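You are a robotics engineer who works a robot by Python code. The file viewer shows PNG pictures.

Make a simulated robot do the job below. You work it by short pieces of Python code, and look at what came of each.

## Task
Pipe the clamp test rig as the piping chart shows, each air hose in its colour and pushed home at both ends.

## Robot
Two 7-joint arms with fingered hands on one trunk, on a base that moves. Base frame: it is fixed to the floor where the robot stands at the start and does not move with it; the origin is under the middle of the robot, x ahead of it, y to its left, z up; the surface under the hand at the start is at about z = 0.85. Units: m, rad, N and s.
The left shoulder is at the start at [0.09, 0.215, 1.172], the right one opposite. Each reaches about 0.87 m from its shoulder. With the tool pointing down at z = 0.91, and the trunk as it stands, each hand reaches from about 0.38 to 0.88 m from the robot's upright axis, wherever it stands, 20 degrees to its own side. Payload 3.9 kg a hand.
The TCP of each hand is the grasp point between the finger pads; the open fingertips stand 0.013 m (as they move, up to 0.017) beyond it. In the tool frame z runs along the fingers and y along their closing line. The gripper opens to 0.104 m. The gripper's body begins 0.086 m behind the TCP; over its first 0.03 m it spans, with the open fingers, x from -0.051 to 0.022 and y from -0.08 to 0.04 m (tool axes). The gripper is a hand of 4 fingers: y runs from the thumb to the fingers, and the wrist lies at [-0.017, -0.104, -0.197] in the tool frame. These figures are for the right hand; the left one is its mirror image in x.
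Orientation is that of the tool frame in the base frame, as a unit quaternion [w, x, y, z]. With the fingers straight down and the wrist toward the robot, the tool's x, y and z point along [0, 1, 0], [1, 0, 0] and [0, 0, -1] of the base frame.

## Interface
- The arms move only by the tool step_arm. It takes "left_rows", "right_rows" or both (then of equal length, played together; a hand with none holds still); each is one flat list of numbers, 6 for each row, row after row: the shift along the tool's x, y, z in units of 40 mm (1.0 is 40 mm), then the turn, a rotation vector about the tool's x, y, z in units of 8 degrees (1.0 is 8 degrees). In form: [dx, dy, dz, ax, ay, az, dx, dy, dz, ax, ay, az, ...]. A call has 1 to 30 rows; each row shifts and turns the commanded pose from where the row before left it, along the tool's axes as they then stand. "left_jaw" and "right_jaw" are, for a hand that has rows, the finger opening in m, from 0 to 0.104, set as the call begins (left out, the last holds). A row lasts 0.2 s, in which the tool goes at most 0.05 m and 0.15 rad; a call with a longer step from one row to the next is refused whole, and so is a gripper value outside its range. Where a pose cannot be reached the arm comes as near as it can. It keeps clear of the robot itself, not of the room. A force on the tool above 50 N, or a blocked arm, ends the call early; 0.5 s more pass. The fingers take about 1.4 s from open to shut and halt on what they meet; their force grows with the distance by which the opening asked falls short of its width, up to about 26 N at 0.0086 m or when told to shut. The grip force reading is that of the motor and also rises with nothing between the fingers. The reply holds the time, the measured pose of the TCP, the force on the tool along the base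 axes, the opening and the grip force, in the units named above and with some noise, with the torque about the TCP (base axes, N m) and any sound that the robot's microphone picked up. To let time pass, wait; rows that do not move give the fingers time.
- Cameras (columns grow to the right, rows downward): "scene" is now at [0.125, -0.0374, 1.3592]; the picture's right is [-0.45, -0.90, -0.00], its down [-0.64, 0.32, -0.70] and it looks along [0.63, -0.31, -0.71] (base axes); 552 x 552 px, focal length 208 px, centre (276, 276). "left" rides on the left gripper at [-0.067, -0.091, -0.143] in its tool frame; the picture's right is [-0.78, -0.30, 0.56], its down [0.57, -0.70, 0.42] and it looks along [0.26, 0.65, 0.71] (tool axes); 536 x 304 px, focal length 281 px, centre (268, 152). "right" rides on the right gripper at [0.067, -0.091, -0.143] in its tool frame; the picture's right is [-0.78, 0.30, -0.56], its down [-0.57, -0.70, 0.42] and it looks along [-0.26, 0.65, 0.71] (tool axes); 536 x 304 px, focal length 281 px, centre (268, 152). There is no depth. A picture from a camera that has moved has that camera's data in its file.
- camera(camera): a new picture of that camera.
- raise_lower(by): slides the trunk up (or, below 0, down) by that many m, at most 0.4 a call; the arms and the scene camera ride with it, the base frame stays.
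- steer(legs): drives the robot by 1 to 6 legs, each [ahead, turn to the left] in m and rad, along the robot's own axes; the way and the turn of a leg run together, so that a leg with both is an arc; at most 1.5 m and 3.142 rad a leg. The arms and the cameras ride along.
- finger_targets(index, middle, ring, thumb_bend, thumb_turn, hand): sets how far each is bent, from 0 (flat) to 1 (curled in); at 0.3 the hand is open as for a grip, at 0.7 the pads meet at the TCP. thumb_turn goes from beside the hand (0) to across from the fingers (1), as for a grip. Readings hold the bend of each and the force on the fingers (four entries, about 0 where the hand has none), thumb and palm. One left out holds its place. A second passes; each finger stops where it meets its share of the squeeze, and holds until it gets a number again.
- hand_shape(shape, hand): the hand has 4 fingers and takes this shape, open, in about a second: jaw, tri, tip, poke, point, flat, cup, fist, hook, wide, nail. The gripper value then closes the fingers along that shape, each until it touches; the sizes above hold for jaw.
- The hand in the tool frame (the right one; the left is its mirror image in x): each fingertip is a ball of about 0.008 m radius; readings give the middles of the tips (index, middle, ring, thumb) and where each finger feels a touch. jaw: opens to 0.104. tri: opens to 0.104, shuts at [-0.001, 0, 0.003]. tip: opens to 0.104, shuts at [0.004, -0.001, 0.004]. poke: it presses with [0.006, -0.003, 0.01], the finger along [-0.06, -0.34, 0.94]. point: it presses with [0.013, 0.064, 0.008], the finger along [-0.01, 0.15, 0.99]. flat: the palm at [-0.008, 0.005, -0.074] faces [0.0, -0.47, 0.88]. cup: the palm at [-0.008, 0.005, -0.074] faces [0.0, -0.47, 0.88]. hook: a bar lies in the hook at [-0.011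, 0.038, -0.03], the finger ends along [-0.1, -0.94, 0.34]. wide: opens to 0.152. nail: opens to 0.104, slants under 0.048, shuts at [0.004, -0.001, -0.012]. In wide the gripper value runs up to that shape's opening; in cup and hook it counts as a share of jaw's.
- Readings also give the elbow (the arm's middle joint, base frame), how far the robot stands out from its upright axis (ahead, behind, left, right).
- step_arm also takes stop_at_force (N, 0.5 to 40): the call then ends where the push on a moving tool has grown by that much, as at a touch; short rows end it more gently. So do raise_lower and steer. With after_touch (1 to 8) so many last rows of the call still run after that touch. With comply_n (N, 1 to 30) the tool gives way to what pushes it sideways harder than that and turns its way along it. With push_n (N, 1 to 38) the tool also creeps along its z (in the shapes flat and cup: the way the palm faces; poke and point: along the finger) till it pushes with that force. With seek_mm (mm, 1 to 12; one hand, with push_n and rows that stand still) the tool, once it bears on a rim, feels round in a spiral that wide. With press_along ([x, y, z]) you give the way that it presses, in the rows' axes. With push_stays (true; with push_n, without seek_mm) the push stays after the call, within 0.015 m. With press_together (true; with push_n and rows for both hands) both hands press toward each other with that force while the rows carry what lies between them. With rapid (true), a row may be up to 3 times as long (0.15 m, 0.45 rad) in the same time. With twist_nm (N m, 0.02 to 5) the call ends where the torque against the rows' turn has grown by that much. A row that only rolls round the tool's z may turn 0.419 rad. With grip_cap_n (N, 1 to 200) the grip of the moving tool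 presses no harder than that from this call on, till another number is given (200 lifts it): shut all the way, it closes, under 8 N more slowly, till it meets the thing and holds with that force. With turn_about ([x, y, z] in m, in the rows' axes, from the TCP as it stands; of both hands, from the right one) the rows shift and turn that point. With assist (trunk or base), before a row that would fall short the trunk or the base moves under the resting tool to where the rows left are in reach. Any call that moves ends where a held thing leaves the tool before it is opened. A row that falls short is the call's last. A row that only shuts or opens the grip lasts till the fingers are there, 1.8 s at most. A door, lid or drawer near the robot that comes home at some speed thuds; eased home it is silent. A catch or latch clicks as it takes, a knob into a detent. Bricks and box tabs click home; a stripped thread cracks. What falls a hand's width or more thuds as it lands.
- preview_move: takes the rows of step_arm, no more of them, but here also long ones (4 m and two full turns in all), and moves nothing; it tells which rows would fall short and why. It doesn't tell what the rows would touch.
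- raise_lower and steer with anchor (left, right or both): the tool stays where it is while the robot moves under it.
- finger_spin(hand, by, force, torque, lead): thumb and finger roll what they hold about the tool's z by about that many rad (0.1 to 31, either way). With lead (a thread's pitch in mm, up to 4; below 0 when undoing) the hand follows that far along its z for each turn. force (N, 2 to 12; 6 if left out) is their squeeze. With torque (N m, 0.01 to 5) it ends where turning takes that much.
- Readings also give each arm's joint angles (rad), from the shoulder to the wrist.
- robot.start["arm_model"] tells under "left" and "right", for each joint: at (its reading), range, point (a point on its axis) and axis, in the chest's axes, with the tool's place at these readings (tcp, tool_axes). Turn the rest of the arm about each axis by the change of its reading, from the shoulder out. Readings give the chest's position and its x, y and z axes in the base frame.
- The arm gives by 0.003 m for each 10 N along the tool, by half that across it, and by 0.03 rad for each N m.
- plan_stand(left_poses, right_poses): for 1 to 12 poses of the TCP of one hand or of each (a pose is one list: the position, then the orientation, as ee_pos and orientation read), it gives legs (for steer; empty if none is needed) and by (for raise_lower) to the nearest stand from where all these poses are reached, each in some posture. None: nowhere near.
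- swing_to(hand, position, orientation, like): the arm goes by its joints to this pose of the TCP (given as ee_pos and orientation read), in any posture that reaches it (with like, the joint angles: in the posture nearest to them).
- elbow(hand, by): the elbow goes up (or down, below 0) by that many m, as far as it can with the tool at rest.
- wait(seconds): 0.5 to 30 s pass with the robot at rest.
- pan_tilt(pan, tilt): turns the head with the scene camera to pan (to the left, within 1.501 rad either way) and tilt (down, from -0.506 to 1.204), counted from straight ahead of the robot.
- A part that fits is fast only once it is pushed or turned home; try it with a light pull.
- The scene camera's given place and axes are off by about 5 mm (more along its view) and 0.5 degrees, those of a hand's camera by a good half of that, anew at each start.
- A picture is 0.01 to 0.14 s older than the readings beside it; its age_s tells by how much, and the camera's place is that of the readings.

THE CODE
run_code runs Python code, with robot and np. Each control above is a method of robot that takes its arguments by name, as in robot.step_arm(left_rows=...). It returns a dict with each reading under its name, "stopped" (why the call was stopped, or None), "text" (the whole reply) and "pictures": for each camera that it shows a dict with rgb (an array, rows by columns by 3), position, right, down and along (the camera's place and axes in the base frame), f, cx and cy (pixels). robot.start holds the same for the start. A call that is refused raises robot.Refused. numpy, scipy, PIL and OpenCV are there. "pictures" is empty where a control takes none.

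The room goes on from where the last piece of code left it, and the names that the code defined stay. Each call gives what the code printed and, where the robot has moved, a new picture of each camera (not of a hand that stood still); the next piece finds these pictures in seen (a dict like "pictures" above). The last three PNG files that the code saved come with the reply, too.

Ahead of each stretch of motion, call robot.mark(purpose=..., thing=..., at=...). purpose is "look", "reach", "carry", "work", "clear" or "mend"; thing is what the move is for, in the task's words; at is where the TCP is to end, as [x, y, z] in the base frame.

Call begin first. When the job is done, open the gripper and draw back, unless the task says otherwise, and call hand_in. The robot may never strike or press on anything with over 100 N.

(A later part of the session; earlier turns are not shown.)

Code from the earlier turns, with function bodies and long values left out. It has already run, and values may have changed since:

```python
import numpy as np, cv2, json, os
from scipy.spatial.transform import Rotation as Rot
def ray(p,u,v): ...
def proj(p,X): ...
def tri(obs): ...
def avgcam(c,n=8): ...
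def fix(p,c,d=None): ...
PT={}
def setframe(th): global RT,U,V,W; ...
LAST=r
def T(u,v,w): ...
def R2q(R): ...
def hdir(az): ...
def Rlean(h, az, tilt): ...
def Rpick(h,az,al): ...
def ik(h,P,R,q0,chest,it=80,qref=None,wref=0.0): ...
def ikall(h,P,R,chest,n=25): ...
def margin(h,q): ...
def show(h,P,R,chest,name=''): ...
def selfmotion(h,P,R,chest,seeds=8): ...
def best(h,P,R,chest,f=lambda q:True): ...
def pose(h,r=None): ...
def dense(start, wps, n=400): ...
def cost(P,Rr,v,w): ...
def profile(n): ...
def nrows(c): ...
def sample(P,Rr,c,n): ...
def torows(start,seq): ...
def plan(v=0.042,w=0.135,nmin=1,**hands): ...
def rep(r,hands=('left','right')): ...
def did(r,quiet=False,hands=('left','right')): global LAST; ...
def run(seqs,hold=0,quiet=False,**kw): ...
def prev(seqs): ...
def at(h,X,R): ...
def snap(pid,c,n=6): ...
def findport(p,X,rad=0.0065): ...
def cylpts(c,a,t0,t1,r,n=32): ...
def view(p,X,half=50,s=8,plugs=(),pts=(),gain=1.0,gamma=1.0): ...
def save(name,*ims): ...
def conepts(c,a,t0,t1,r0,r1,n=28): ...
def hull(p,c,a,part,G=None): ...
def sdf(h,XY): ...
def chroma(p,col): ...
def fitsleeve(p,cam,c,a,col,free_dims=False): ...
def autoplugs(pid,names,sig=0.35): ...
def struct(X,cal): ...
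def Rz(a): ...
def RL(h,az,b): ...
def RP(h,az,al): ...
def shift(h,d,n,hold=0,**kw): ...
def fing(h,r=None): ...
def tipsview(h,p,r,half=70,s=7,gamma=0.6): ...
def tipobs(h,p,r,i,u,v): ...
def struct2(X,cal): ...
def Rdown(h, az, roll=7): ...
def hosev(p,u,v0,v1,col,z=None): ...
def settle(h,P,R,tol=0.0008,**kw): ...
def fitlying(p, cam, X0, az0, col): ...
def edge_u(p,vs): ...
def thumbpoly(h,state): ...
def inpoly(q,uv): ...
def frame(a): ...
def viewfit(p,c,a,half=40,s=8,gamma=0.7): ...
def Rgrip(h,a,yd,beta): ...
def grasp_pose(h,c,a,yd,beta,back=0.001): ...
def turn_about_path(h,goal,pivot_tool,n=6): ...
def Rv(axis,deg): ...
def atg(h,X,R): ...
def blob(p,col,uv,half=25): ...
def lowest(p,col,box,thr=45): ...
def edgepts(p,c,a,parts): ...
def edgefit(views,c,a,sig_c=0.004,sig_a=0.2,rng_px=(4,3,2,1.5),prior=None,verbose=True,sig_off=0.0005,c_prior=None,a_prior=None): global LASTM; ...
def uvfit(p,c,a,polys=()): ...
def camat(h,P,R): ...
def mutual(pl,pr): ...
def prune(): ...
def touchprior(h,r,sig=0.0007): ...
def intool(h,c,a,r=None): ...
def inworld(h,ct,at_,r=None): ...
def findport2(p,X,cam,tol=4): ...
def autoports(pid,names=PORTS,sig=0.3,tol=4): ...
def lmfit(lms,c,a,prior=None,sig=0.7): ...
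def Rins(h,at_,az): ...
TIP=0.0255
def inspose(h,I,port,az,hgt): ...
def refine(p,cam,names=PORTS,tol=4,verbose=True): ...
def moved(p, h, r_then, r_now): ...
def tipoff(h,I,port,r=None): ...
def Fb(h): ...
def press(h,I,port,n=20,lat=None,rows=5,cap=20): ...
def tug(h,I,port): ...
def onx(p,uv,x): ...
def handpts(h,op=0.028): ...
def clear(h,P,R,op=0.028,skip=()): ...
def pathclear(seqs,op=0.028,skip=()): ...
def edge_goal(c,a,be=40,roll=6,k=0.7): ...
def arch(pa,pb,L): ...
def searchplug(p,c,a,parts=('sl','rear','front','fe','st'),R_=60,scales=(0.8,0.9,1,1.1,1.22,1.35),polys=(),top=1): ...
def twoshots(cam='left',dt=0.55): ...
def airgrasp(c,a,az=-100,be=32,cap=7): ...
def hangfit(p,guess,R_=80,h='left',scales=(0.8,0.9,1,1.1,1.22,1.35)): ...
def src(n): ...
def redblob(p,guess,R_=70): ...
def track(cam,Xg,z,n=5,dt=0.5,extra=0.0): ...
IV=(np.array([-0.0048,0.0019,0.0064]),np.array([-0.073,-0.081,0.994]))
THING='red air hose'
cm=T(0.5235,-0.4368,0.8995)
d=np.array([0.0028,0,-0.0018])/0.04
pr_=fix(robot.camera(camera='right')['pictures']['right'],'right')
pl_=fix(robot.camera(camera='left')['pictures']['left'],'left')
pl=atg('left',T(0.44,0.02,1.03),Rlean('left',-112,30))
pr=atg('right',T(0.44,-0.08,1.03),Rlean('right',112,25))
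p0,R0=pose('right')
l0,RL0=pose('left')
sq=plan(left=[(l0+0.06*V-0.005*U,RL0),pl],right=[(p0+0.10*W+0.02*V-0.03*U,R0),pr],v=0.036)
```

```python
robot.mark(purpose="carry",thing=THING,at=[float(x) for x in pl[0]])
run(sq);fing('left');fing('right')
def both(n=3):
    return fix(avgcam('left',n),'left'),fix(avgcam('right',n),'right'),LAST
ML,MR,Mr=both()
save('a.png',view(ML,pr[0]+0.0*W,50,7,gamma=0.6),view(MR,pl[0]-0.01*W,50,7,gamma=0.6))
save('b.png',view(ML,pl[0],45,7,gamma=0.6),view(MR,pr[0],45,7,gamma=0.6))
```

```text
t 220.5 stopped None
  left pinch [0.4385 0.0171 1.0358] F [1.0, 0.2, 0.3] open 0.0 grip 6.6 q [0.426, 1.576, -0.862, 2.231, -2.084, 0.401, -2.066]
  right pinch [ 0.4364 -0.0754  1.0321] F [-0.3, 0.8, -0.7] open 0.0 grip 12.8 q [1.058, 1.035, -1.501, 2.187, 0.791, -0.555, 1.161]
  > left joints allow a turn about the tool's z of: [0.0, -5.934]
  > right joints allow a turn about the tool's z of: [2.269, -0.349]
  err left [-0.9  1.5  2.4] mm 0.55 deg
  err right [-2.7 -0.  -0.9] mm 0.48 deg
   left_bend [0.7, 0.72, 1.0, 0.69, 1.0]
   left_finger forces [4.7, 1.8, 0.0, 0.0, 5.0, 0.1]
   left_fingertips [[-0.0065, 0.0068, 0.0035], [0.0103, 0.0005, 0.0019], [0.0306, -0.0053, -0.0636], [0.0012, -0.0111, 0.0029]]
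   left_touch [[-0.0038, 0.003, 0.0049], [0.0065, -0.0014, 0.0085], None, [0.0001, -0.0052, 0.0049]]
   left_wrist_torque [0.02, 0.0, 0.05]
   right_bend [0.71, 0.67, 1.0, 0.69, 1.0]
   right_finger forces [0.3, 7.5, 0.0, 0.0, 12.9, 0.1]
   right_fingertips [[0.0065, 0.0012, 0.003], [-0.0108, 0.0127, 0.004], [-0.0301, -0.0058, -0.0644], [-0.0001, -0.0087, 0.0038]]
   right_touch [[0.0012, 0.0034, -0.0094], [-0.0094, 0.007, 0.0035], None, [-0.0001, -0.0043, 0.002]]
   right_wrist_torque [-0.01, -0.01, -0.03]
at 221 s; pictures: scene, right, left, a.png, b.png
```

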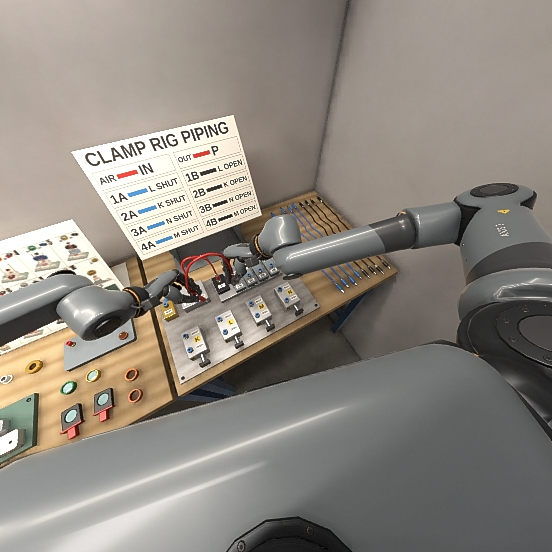

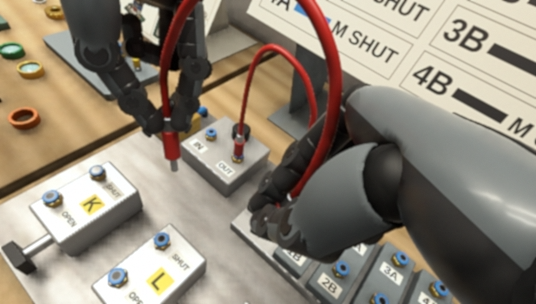

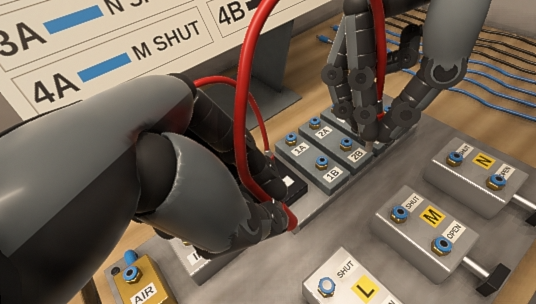

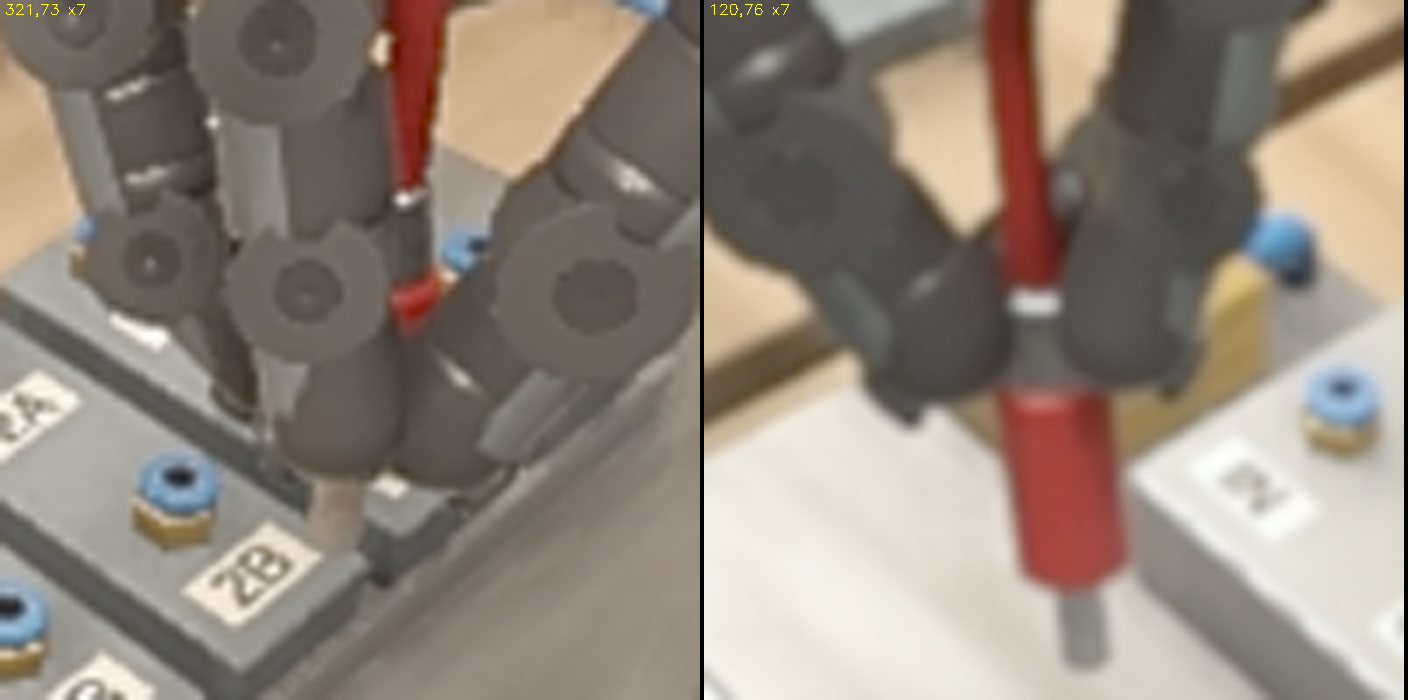

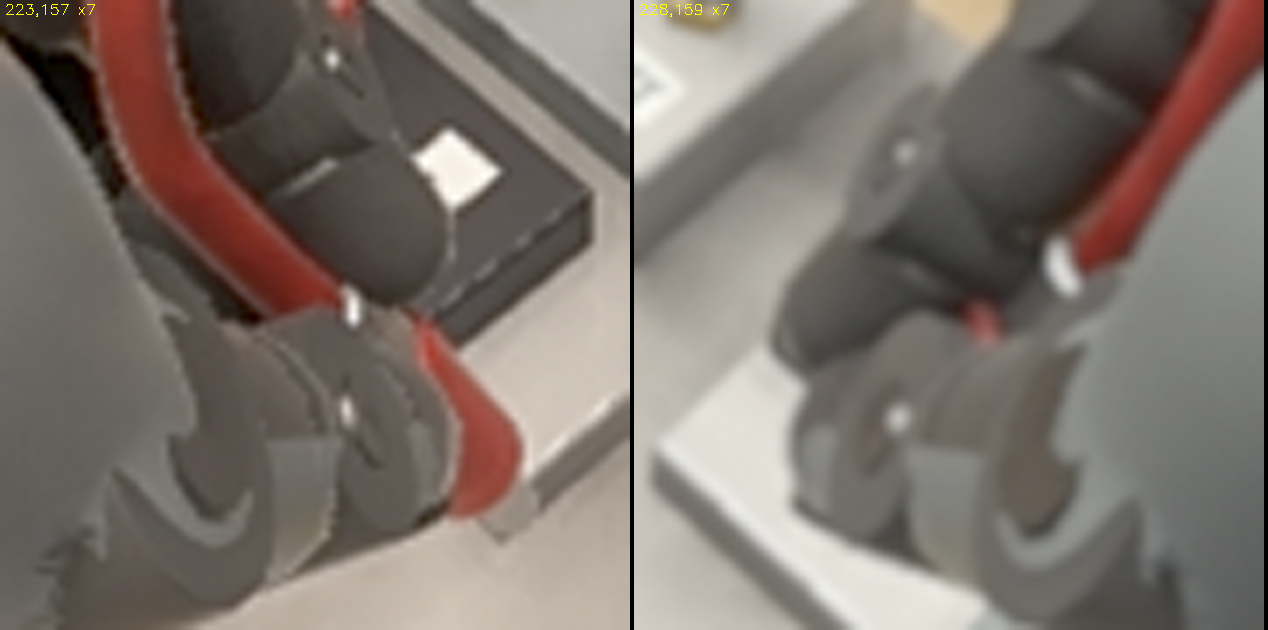

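```python
cL,aL=inworld('left',np.array([0.0,0,0.019]),np.array([0,0,1.]))
cL,aL=lmfit([(MR,0.025,(120+(1085-704)/7,76+657/7)),(MR,-0.0205,(120+(1035-704)/7,76+298/7)),(ML,0.025,(223+512/7,157+515/7))],cL,aL,sig=1.5)
cL,aL=edgefit([(MR,['sl','st','front','tip'],[],1),(ML,['sl','st','front','tip'],[thumbpoly('left','shut')],1)],cL,aL)
IL=intool('left',cL,aL);print('left',IL,aL@RT)
cR,aR=inworld('right',*IV)
cR,aR=lmfit([(ML,0.025,(321+333/7,73+545/7)),(ML,-0.0205,(321+410/7,73+192/7)),(MR,-0.0205,(228+(1085-634)/7,159+268/7))],cR,aR/np.linalg.norm(aR),prior=touchprior('right',LAST,0.0015),sig=1.0)
IR=intool('right',cR,aR);print('right',IR,aR@RT)
save('a.png',viewfit(MR,cL,aL,45,7),viewfit(ML,cL,aL,45,7));save('b.png',view(ML,cR,45,7,[(cR,aR)],gamma=0.6),view(MR,cR,45,7,[(cR,aR)],gamma=0.6))
```

```text
lm res [-0.  -0.5  0.1  0.   0.3 -0.1 -0.5  0.1 -1.1 -0.4  0. ]
fit n 80 rms 0.59 sd mm [0.5 0.4 0.8] deg [0.7 0.4] off [[-0.3, 0.2, -0.3], [-0.2, -0.3, -0.1]]
left (array([ 0.0028, -0.0013,  0.0232]), array([ 0.1686, -0.0714,  0.9831])) [-0.1888 -0.2916 -0.9377]
lm res [-0.   0.2 -0.  -0.1 -0.1  0.2  0.3 -0.8  1.3  0.2  0.2 -0.6  0.7  1.2]
right (array([-0.0056,  0.0009,  0.0004]), array([-0.2099, -0.0494,  0.9765])) [-0.1352  0.1843 -0.9735]
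at 221 s; pictures: a.png, b.png
```

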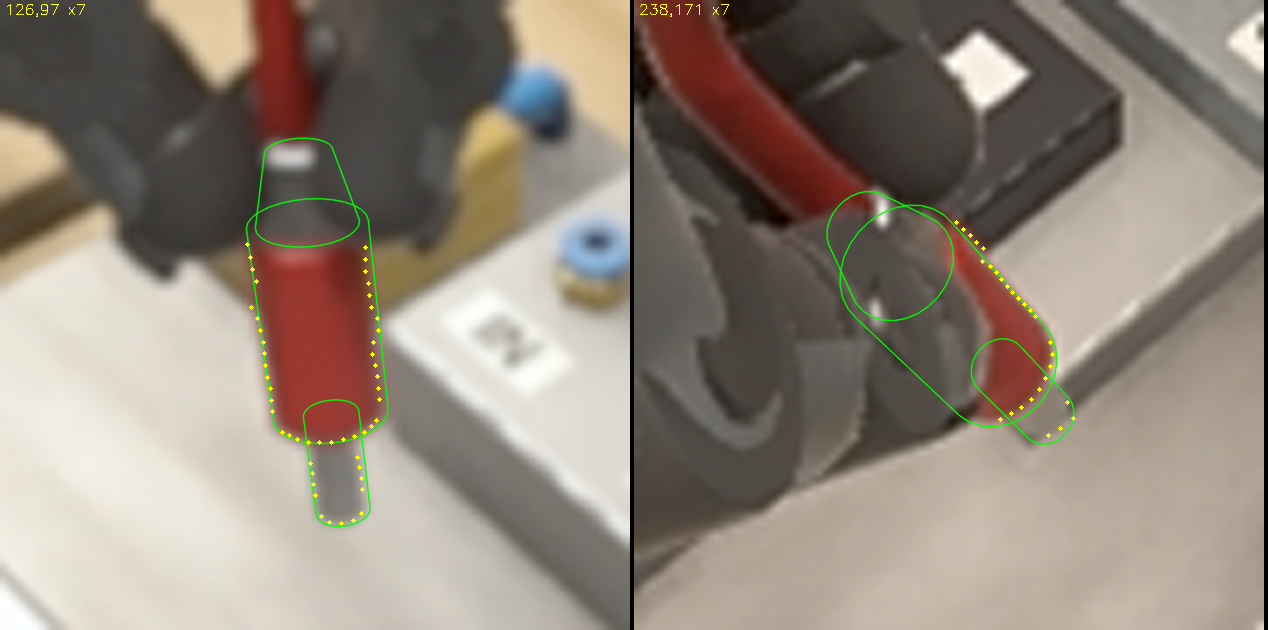

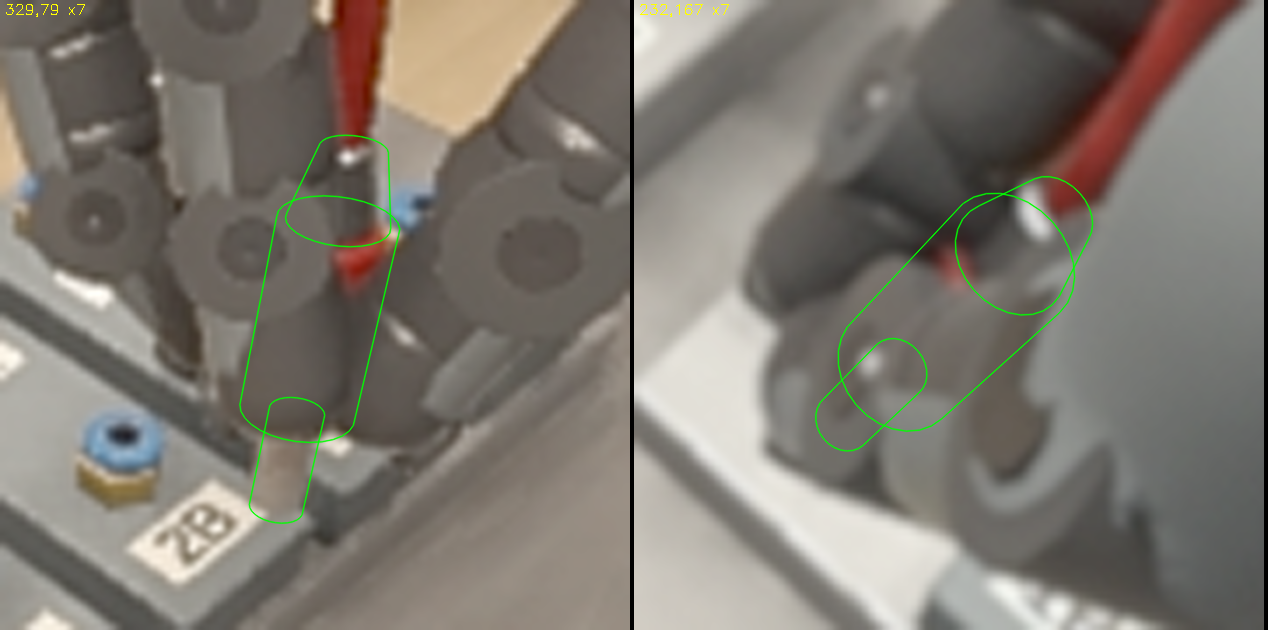

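```python
pl=inspose('left',IL,'AIR',-88,0.012)
pr=atg('right',T(0.47,0.015,1.00),Rlean('right',100,25))
mutual(pl,pr);print('AIR in right cam',proj(camat('right',*pr),PT['AIR']),'left cam',proj(camat('left',*pl),PT['AIR']))
def handgap(pl,pr,opl=0.012,opr=0.012):
    N1,X1=handpts('left',opl);N2,X2=handpts('right',opr)
    Y1=pl[0]+X1[:,:3]@pl[1].T;Y2=pr[0]+X2[:,:3]@pr[1].T
    d=np.linalg.norm(Y1[:,None]-Y2[None],axis=2)-X1[:,3:4]-X2[None,:,3];i,j=np.unravel_index(d.argmin(),d.shape)
    return round(float(d[i,j])*1e3),N1[i],N2[j]
sq=plan(left=[(pl[0]+0.035*W-0.02*U,pl[1]),pl],right=[pr],v=0.03)
pathclear(sq,0.012);r=prev(sq);print(min(handgap(a,b) for a,b in zip(sq['left'],sq['right'])))
```

```text
left cam sees [614. 204.] dist 0.144 from (tool of other) [ 0.84 -0.08 -0.54]
right cam sees [189. 127.] dist 0.306 from (tool of other) [-0.54 -0.5  -0.68]
cam gap 0.127
AIR in right cam [188.7538 148.4853] left cam [304.0813 237.266 ]
 clearance left [((46, 'AIR', 'thumb'), 8), ((50, 'OUT-P', 'index'), 2), ((51, 'OUT-P', 'index'), 1)]
 clearance right [((23, 'OUT-P', 'index'), 8), ((25, 'OUT-P', 'index'), 7), ((29, 'OUT-P', 'middle'), 6)]
9 rows: every row is in reach
left fingertips at the last pose, as now bent (base frame): [[0.496, 0.27, 0.96], [0.485, 0.285, 0.959], [0.466, 0.311, 1.02], [0.476, 0.272, 0.958]]
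right fingertips at the last pose, as now bent (base frame): [[0.449, 0.144, 1.005], [0.466, 0.135, 0.996], [0.47, 0.086, 1.05], [0.443, 0.134, 1.002]]
(61, 'index', 'index')
at 221 s; pictures: scene
```

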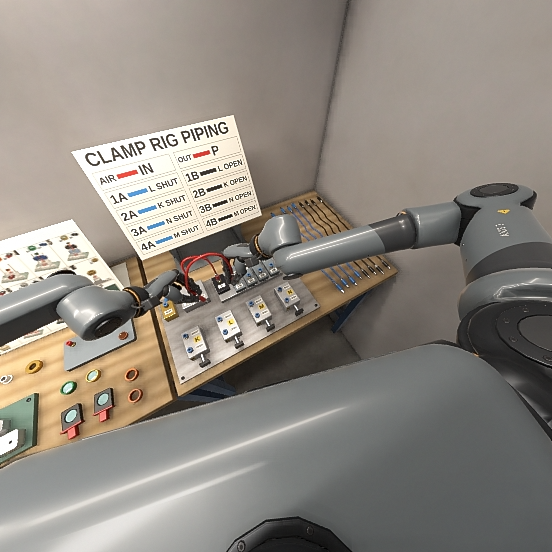

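```python
robot.mark(purpose="carry",thing=THING,at=[float(x) for x in pl[0]])
run(sq);fing('left');fing('right')
HL,HR,Hr=both();HL=refine(HL,'left');HR=refine(HR,'right')
cL,aL=inworld('left',*IL)
save('a.png',view(HL,cL+0.015*aL,45,7,[(cL,aL)],pts=[PT['AIR']],gamma=0.6),view(HR,cL+0.015*aL,35,9,[(cL,aL)],pts=[PT['AIR']],gamma=0.6))
```

```text
t 222.9 stopped None
  left pinch [0.5415 0.1337 0.9588] F [1.3, -0.5, 0.1] open 0.0 grip 7.0 q [0.328, 1.438, -0.775, 2.072, -2.634, 0.822, -1.672]
  right pinch [0.4726 0.0183 1.0028] F [-0.1, -0.2, -0.7] open 0.0 grip 12.8 q [0.906, 0.623, -1.428, 1.955, 0.412, -0.827, 1.508]
  > left joints allow a turn about the tool's z of: [0.524, -6.109]
  > right joints allow a turn about the tool's z of: [2.094, -4.189]
  err left [-1.3 -1.4 -1.8] mm 0.1 deg
  err right [ 2.4 -1.4 -0.2] mm 0.24 deg
   left_bend [0.7, 0.72, 1.0, 0.69, 1.0]
   left_finger forces [5.0, 1.8, 0.0, 0.0, 5.0, 0.0]
   left_fingertips [[-0.0065, 0.0068, 0.0035], [0.0103, 0.0005, 0.0019], [0.0306, -0.0053, -0.0636], [0.0012, -0.0111, 0.0029]]
   left_touch [[-0.0038, 0.0029, 0.0043], [0.007, -0.0019, 0.0078], None, [0.0001, -0.004, 0.0055]]
   left_wrist_torque [0.03, 0.01, -0.05]
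   right_bend [0.71, 0.67, 1.0, 0.69, 1.0]
   right_finger forces [0.2, 7.5, 0.0, 0.1, 12.9, 0.0]
   right_fingertips [[0.0065, 0.0012, 0.003], [-0.0108, 0.0127, 0.004], [-0.0301, -0.0058, -0.0644], [-0.0001, -0.0087, 0.0038]]
   right_touch [None, [-0.0106, 0.0065, 0.0039], None, [0.0, -0.0035, 0.0038]]
   right_wrist_torque [0.02, 0.0, -0.01]
left pre {'IN': [-2.1, -2.2]} post max 0.3 e [ 0.8  0.9 -0.5 -1.6  1.6  0.4]
right pre {'AIR': [-0.2, 0.8], 'IN': [0.2, 0.4], '1A': [0.6, 1.0], 'KS': [-0.1, 1.5]} post max 0.4 e [-0.2 -0.5  0.5  1.  -0.1  0.6]
at 223 s; pictures: scene, right, left, a.png
```

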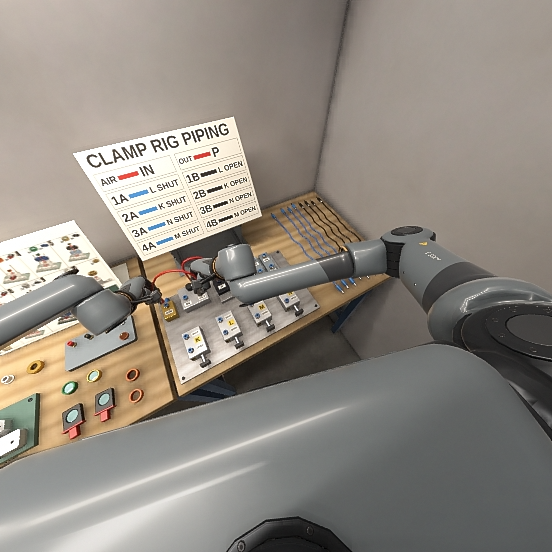

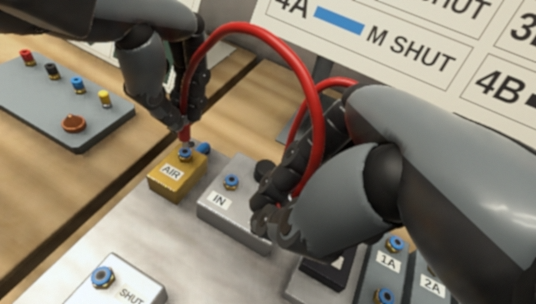

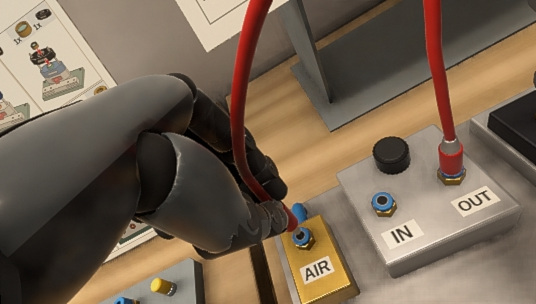

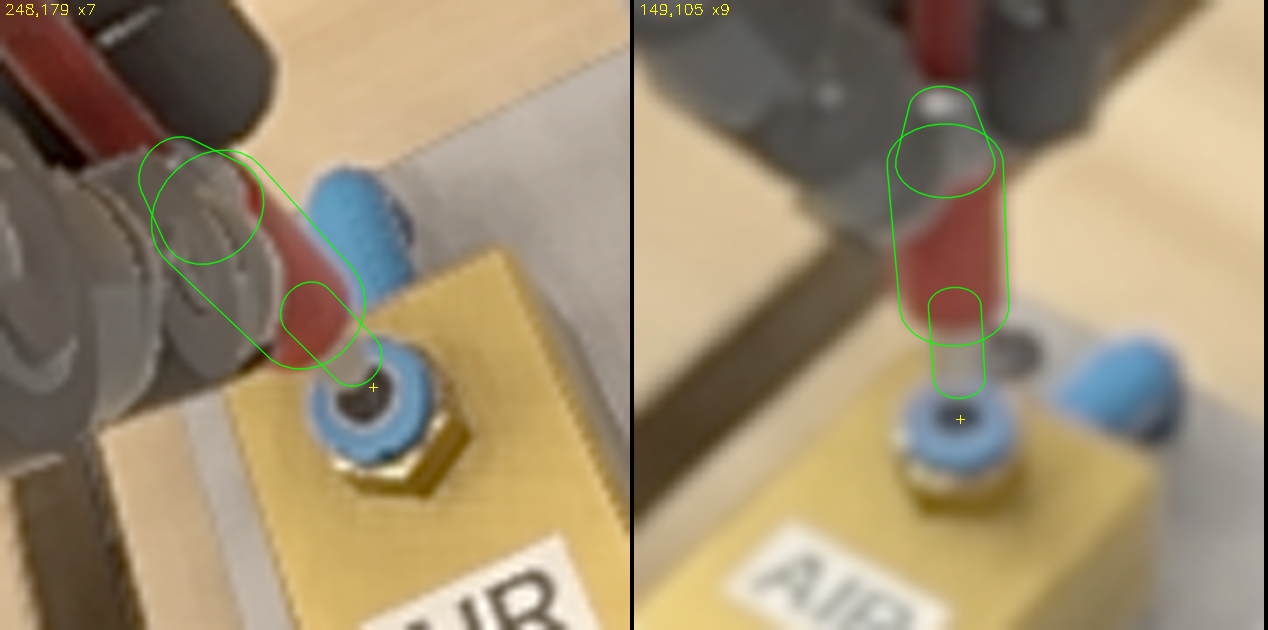

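```python
def tie(p,X,uv):
    # turn the camera a little so that X falls on uv
    q=dict(p);o,d=ray(p,*uv);w=X-o;w/=np.linalg.norm(w);ax=np.cross(d,w);M=Rot.from_rotvec(ax).as_matrix()
    for k in('right','down','along'): q[k]=M@p[k]
    return q
HL,HR,Hr=both(4)
hl=np.array([248+365/7,179+398/7]);hr=np.array([149+324/9,105+418/9])
print('pred',proj(HL,PT['AIR'])-hl,proj(HR,PT['AIR'])-hr);X,e_=tri([(HL,*hl),(HR,*hr)]);print((X-PT['AIR'])@RT*1e3,e_)
HL2=tie(HL,PT['AIR'],hl);HR2=tie(HR,PT['AIR'],hr)
c,a=edgefit([(HR2,['sl','st','front'],[[(140,100),(190,100),(190,124),(175,134),(140,134)]],1),(HL2,['sl','st','front'],[thumbpoly('left','shut')],1)],cL,aL,sig_off=0.0002)
print('tip-port',((c+a*TIP-PT['AIR'])@RT*1e3).round(1),'axis',(a@RT).round(3),intool('left',c,a))
save('a.png',viewfit(HL2,c,a,35,9),viewfit(HR2,c,a,35,9))
```

```text
pred [2.5356 0.2053] [ 0.3666 -0.6446]
[ 4.1836  3.5821 -7.3908] [array([0.1, 0.7]), array([ 0.4, -0.3])]
fit n 53 rms 0.51 sd mm [0.8 0.5 1.1] deg [2.9 1.1] off [[0.0, -0.1, -0.1], [0.0, 0.1, 0.0]]
tip-port [ 0.1 -1.1 11. ] axis [ 0.042  0.01  -0.999] (array([ 0.0027, -0.0008,  0.0224]), array([ 0.1767, -0.0285,  0.9838]))
at 226 s; pictures: a.png
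```

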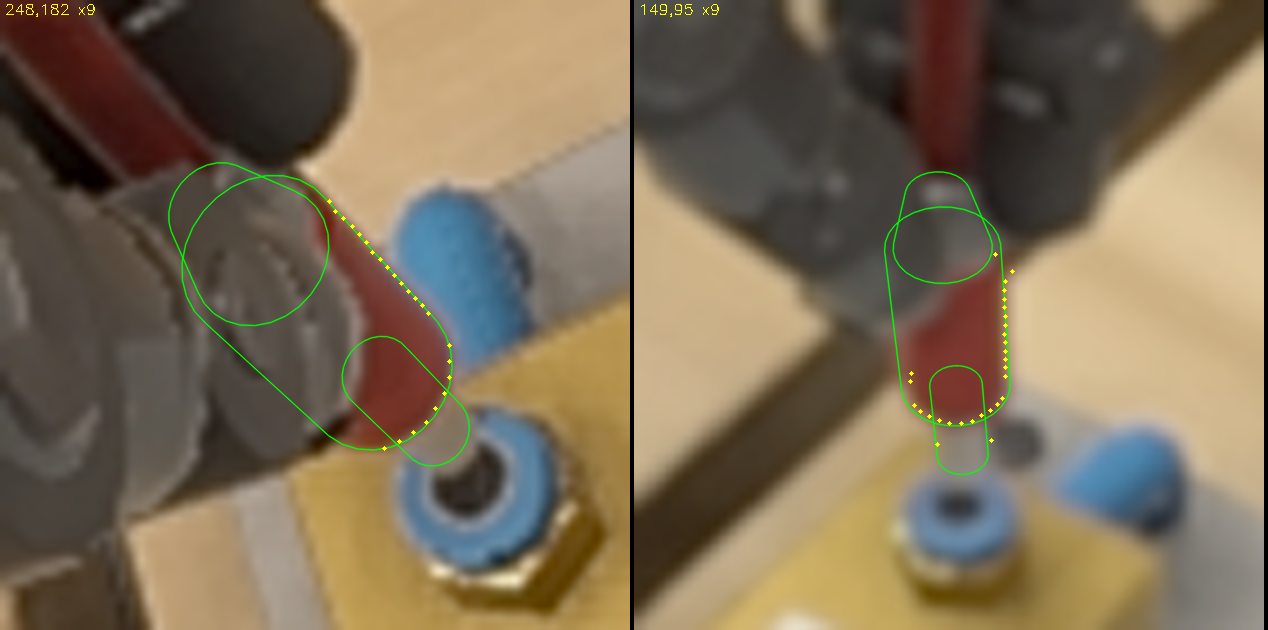

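```python
IL=intool('left',c,a)
robot.mark(purpose="work",thing=THING,at=[float(x) for x in pose('left')[0]-0.025*W])
shift('left',-0.0075*W+0.001*V,2,stop_at_force=3)
HL,HR,Hr=both(3);cL,aL=inworld('left',*IL);print(tipoff('left',IL,'AIR'))
save('a.png',view(HL,PT['AIR'],25,12,[(cL,aL)],pts=[PT['AIR']],gamma=0.7),view(HR,PT['AIR'],25,12,[(cL,aL)],pts=[PT['AIR']],gamma=0.7))
save('b.png',view(HL,PT['AIR'],25,12,gamma=0.7),view(HR,PT['AIR'],25,12,gamma=0.7))
```

```text
t 226.9 stopped None
  left pinch [0.5427 0.135  0.9509] F [0.1, -0.5, 0.4] open 0.0 grip 5.2 q [0.321, 1.424, -0.782, 2.056, -2.651, 0.813, -1.67]
  > left joints allow a turn about the tool's z of: [0.524, -6.109]
[1.3 0.1 3.1]
at 227 s; pictures: scene, left, a.png, b.png
```

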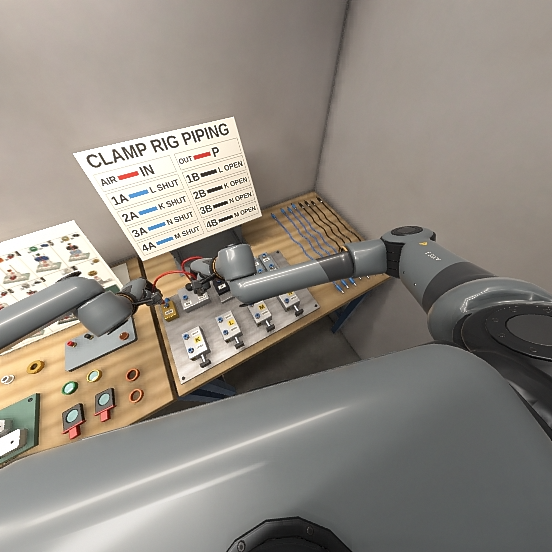

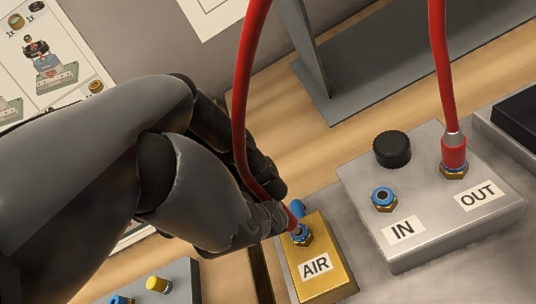

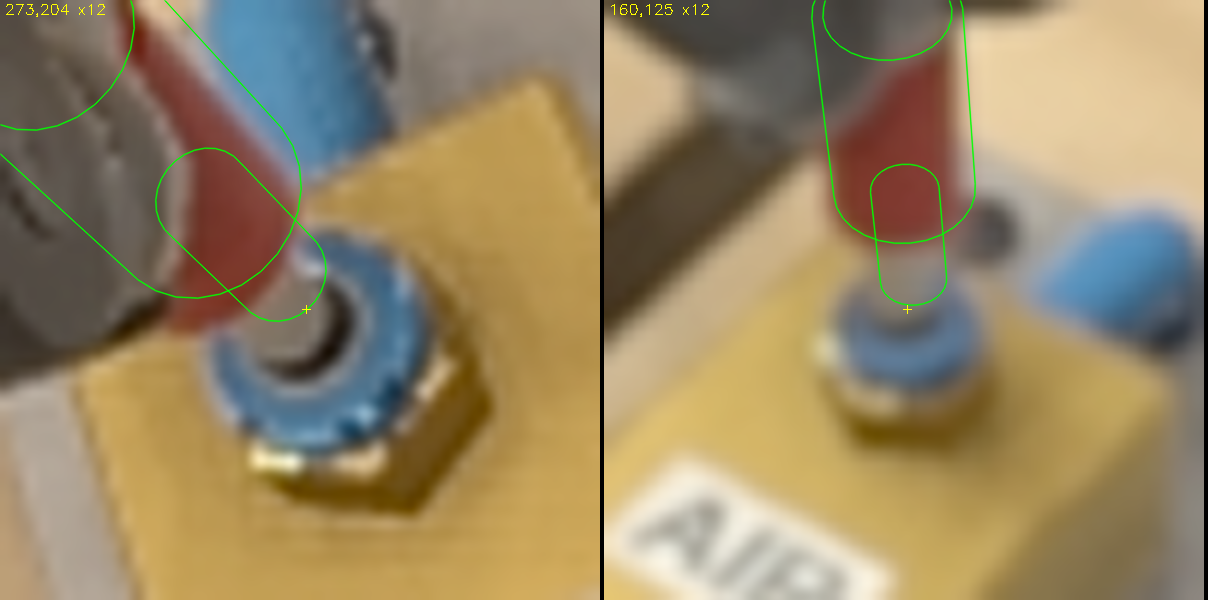

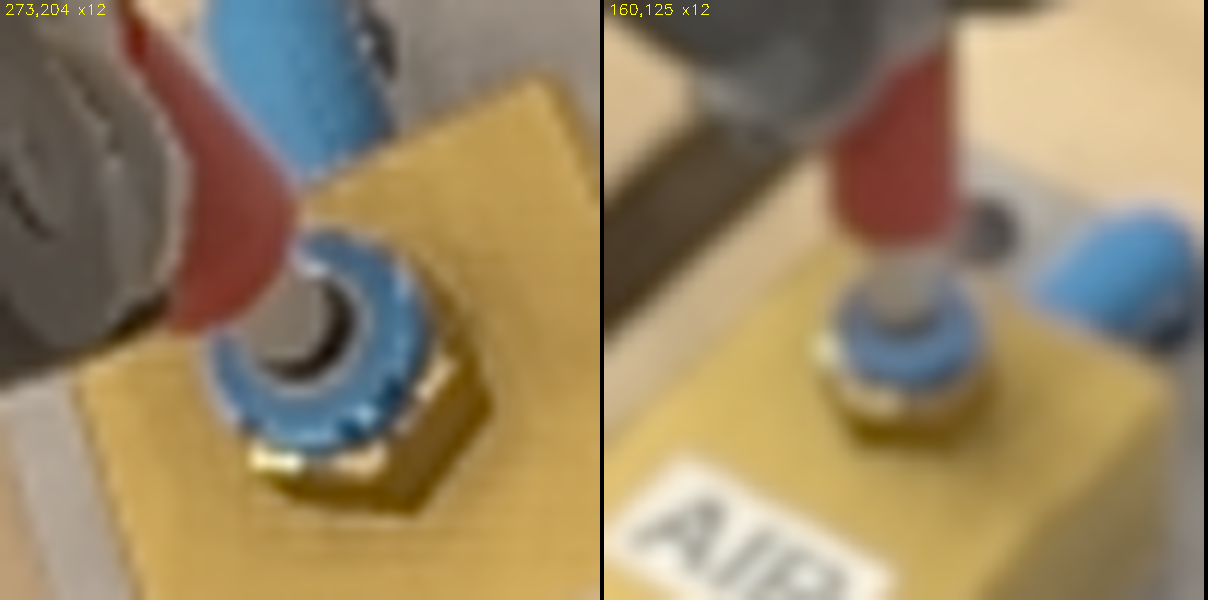

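```python
shift('left',-0.014*W,5,stop_at_force=4);fing('left');print(tipoff('left',IL,'AIR'),Fb('left'))
HL,HR,Hr=both(2)
save('b.png',view(HL,PT['AIR']+0.01*W,35,9,gamma=0.7),view(HR,PT['AIR']+0.01*W,35,9,gamma=0.7))
```

```text
t 228.4 stopped stopped in row 5 (left hand): the force on the tool changed by as much as was asked; the commanded pose now lies on the row's line, as far along as the tool got
  left pinch [0.5431 0.1358 0.9453] F [-0.1, 0.2, 0.3] open 0.0 grip 6.5 q [0.316, 1.407, -0.789, 2.044, -2.67, 0.81, -1.669]
  > left joints allow a turn about the tool's z of: [0.524, -6.109]
  > stopped in row 5 (left hand): the force on the tool changed by as much as was asked; the commanded pose now lies on the row's line, as far along as the tool got
   left_bend [0.69, 0.72, 1.0, 0.69, 1.0]
   left_finger forces [5.3, 2.2, 0.1, 0.0, 4.9, 0.0]
   left_fingertips [[-0.0075, 0.0068, 0.005], [0.0103, 0.0005, 0.0019], [0.0302, -0.0056, -0.0639], [0.0012, -0.0111, 0.0029]]
   left_touch [[-0.0043, 0.003, 0.0052], [0.0073, -0.0028, 0.0088], None, [0.0003, -0.0051, 0.0046]]
   left_wrist_torque [0.0, -0.01, -0.02]
[ 1.7  0.9 -2.5] [-0.   0.2  0.3]
at 229 s; pictures: scene, left, b.png
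```

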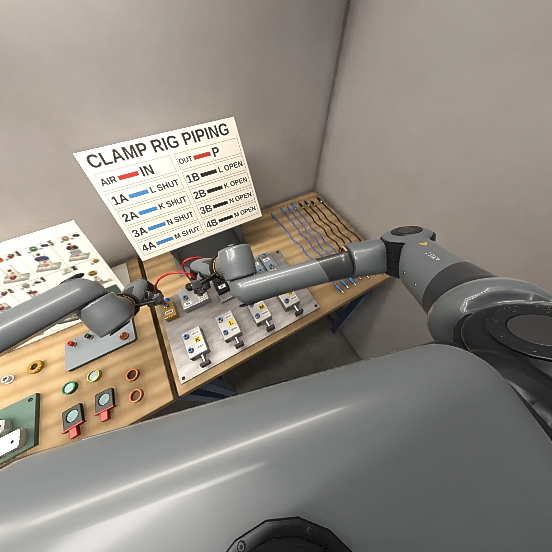

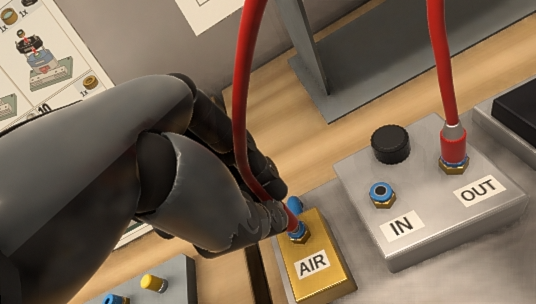

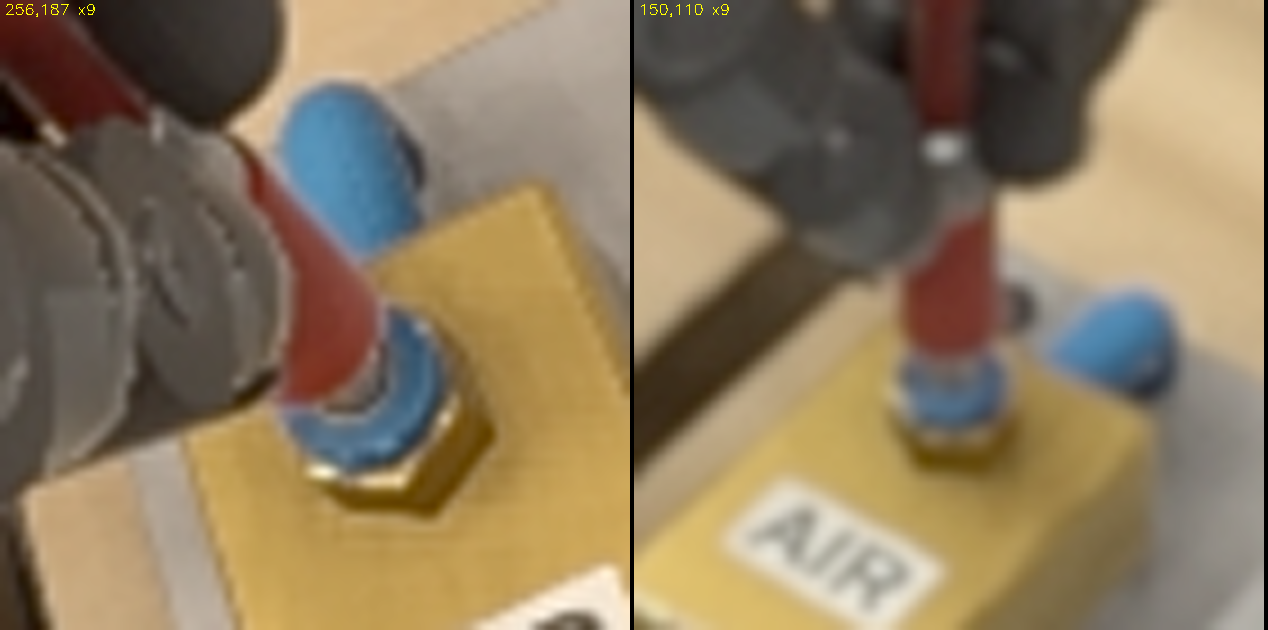

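```python
HL,HR,Hr=both(3);HRr=refine(HR,'right',names=['IN','1A','KS'])
cL,aL=inworld('left',*IL)
HR2=tie(HR,PT['AIR'],hr)
onaxis=lambda port,s=0.0004:(lambda c,a:list(((c+a*((PT[port]-c)@W)/(a@W)-PT[port])@RT)[:2]/s))
c,a=edgefit([(HR2,['sl','front'],[[(140,100),(190,100),(190,130),(178,141),(140,141)]],1)],cL-0.001*U-0.001*V,aL,sig_off=0.0002,prior=onaxis('AIR'),sig_a=0.05)
print('tip-port',((c+a*TIP-PT['AIR'])@RT*1e3).round(1),'axis',(a@RT).round(3),intool('left',c,a))
save('a.png',view(HL,c,35,9,[(c,a)],pts=[PT['AIR']],gamma=0.7),viewfit(HR2,c,a,35,9))
```

```text
right pre {'IN': [0.4, 0.5], '1A': [0.7, 1.1], 'KS': [-0.1, 1.7]} post max 0.3 e [-0.2 -0.5  0.5  1.1 -0.3  0.5]
fit n 28 rms 0.62 sd mm [0.9 0.7 1. ] deg [2.7 0.9] off [[0.0, -0.0, -0.2]]
tip-port [ 0.2 -0.  -2.9] axis [ 0.015  0.018 -1.   ] (array([ 0.0016, -0.0017,  0.0229]), array([ 0.187 , -0.0534,  0.9809]))
at 229 s; pictures: a.png
```

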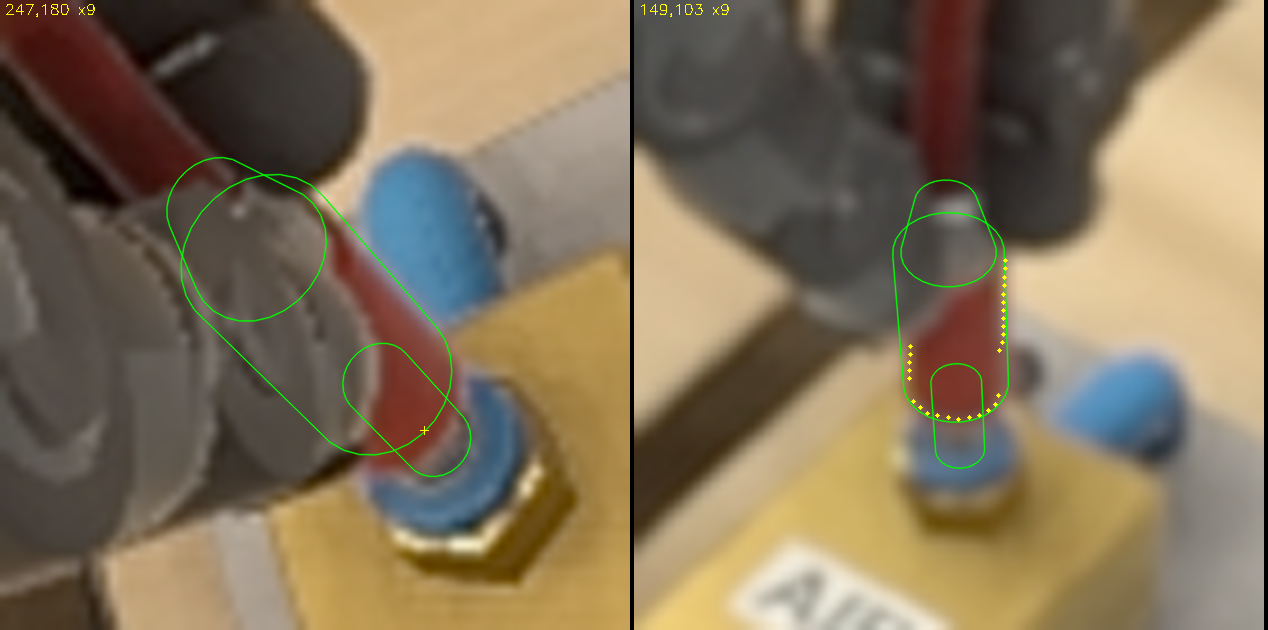

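```python
IL=intool('left',c,a)
sn=press('left',IL,'AIR',10,rows=4,cap=14);fing('left')
HL,HR,Hr=both(2)
save('b.png',view(HL,PT['AIR']+0.01*W,35,9,gamma=0.7),view(HR,PT['AIR']+0.01*W,35,9,gamma=0.7))
```

```text
t 230.3 stopped None
  left pinch [0.5412 0.1336 0.9422] F [-0.6, 0.2, 6.4] open 0.0 grip 14.0 q [0.314, 1.396, -0.791, 2.035, -2.681, 0.806, -1.665]
  > left joints allow a turn about the tool's z of: [0.524, -6.109]
press [-1.5 -2.3 -6. ] [-0.5  0.4  6.4]
   left_bend [0.66, 0.73, 1.0, 0.7, 1.0]
   left_finger forces [8.1, 0.0, 0.1, 0.0, 14.6, 0.0]
   left_fingertips [[-0.0075, 0.0068, 0.005], [0.0113, -0.0033, 0.0022], [0.0293, -0.0036, -0.0645], [0.0022, -0.009, 0.0029]]
   left_touch [[-0.0028, 0.0029, 0.0049], None, None, [0.0028, -0.0044, 0.0044]]
   left_wrist_torque [0.02, 0.02, 0.01]
at 230 s; pictures: scene, left, b.png
```

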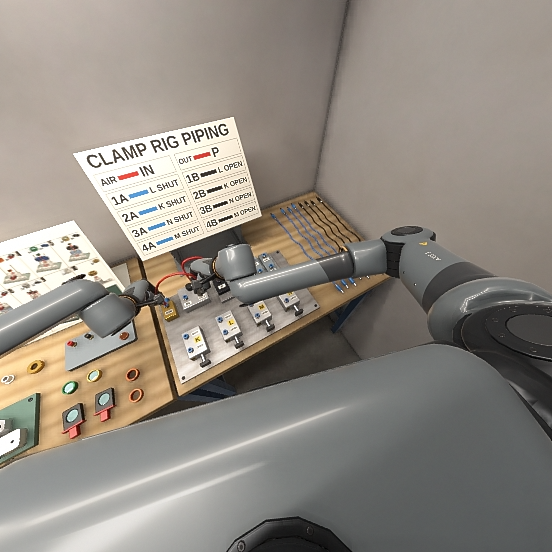

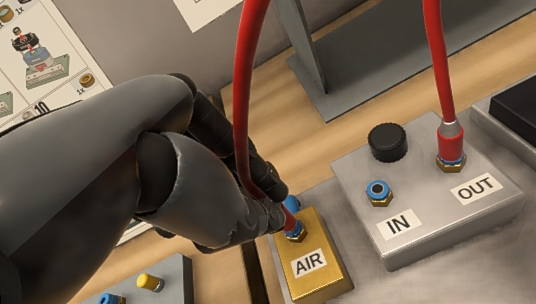

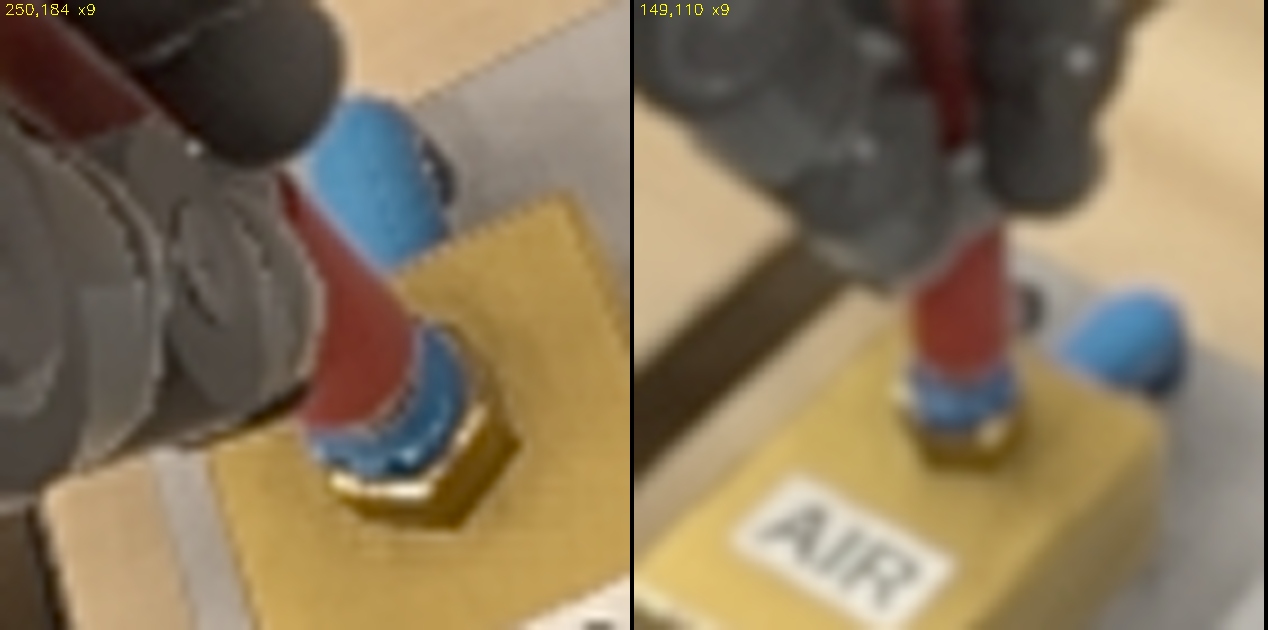

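```python
sn=press('left',IL,'AIR',24,lat=0.0008*U+0.001*V,rows=5,cap=22);fing('left')
HL,HR,Hr=both(2)
save('b.png',view(HL,PT['AIR']+0.01*W,35,9,gamma=0.7),view(HR,PT['AIR']+0.01*W,35,9,gamma=0.7))
```

```text
t 231.6 stopped None
  left pinch [0.5407 0.1345 0.9348] F [-3.2, -1.2, 21.4] open 0.0 grip 21.8 q [0.307, 1.377, -0.798, 2.014, -2.707, 0.792, -1.662]
  > left joints allow a turn about the tool's z of: [0.524, -6.109]
  > heard: snap
press [ -1.7  -1.5 -13.4] [-3.4 -0.3 21.4]
   left_bend [0.66, 0.73, 1.0, 0.7, 1.0]
   left_finger forces [14.0, 0.1, 0.0, 0.0, 25.5, 0.0]
   left_fingertips [[-0.0067, 0.006, 0.0049], [0.0111, -0.0041, 0.0004], [0.0293, -0.0036, -0.0645], [0.0023, -0.008, 0.003]]
   left_touch [[-0.0032, 0.0037, 0.0045], None, None, [0.0027, -0.0037, 0.0041]]
   left_wrist_torque [-0.04, 0.05, -0.05]
at 232 s; pictures: scene, left, b.png
```

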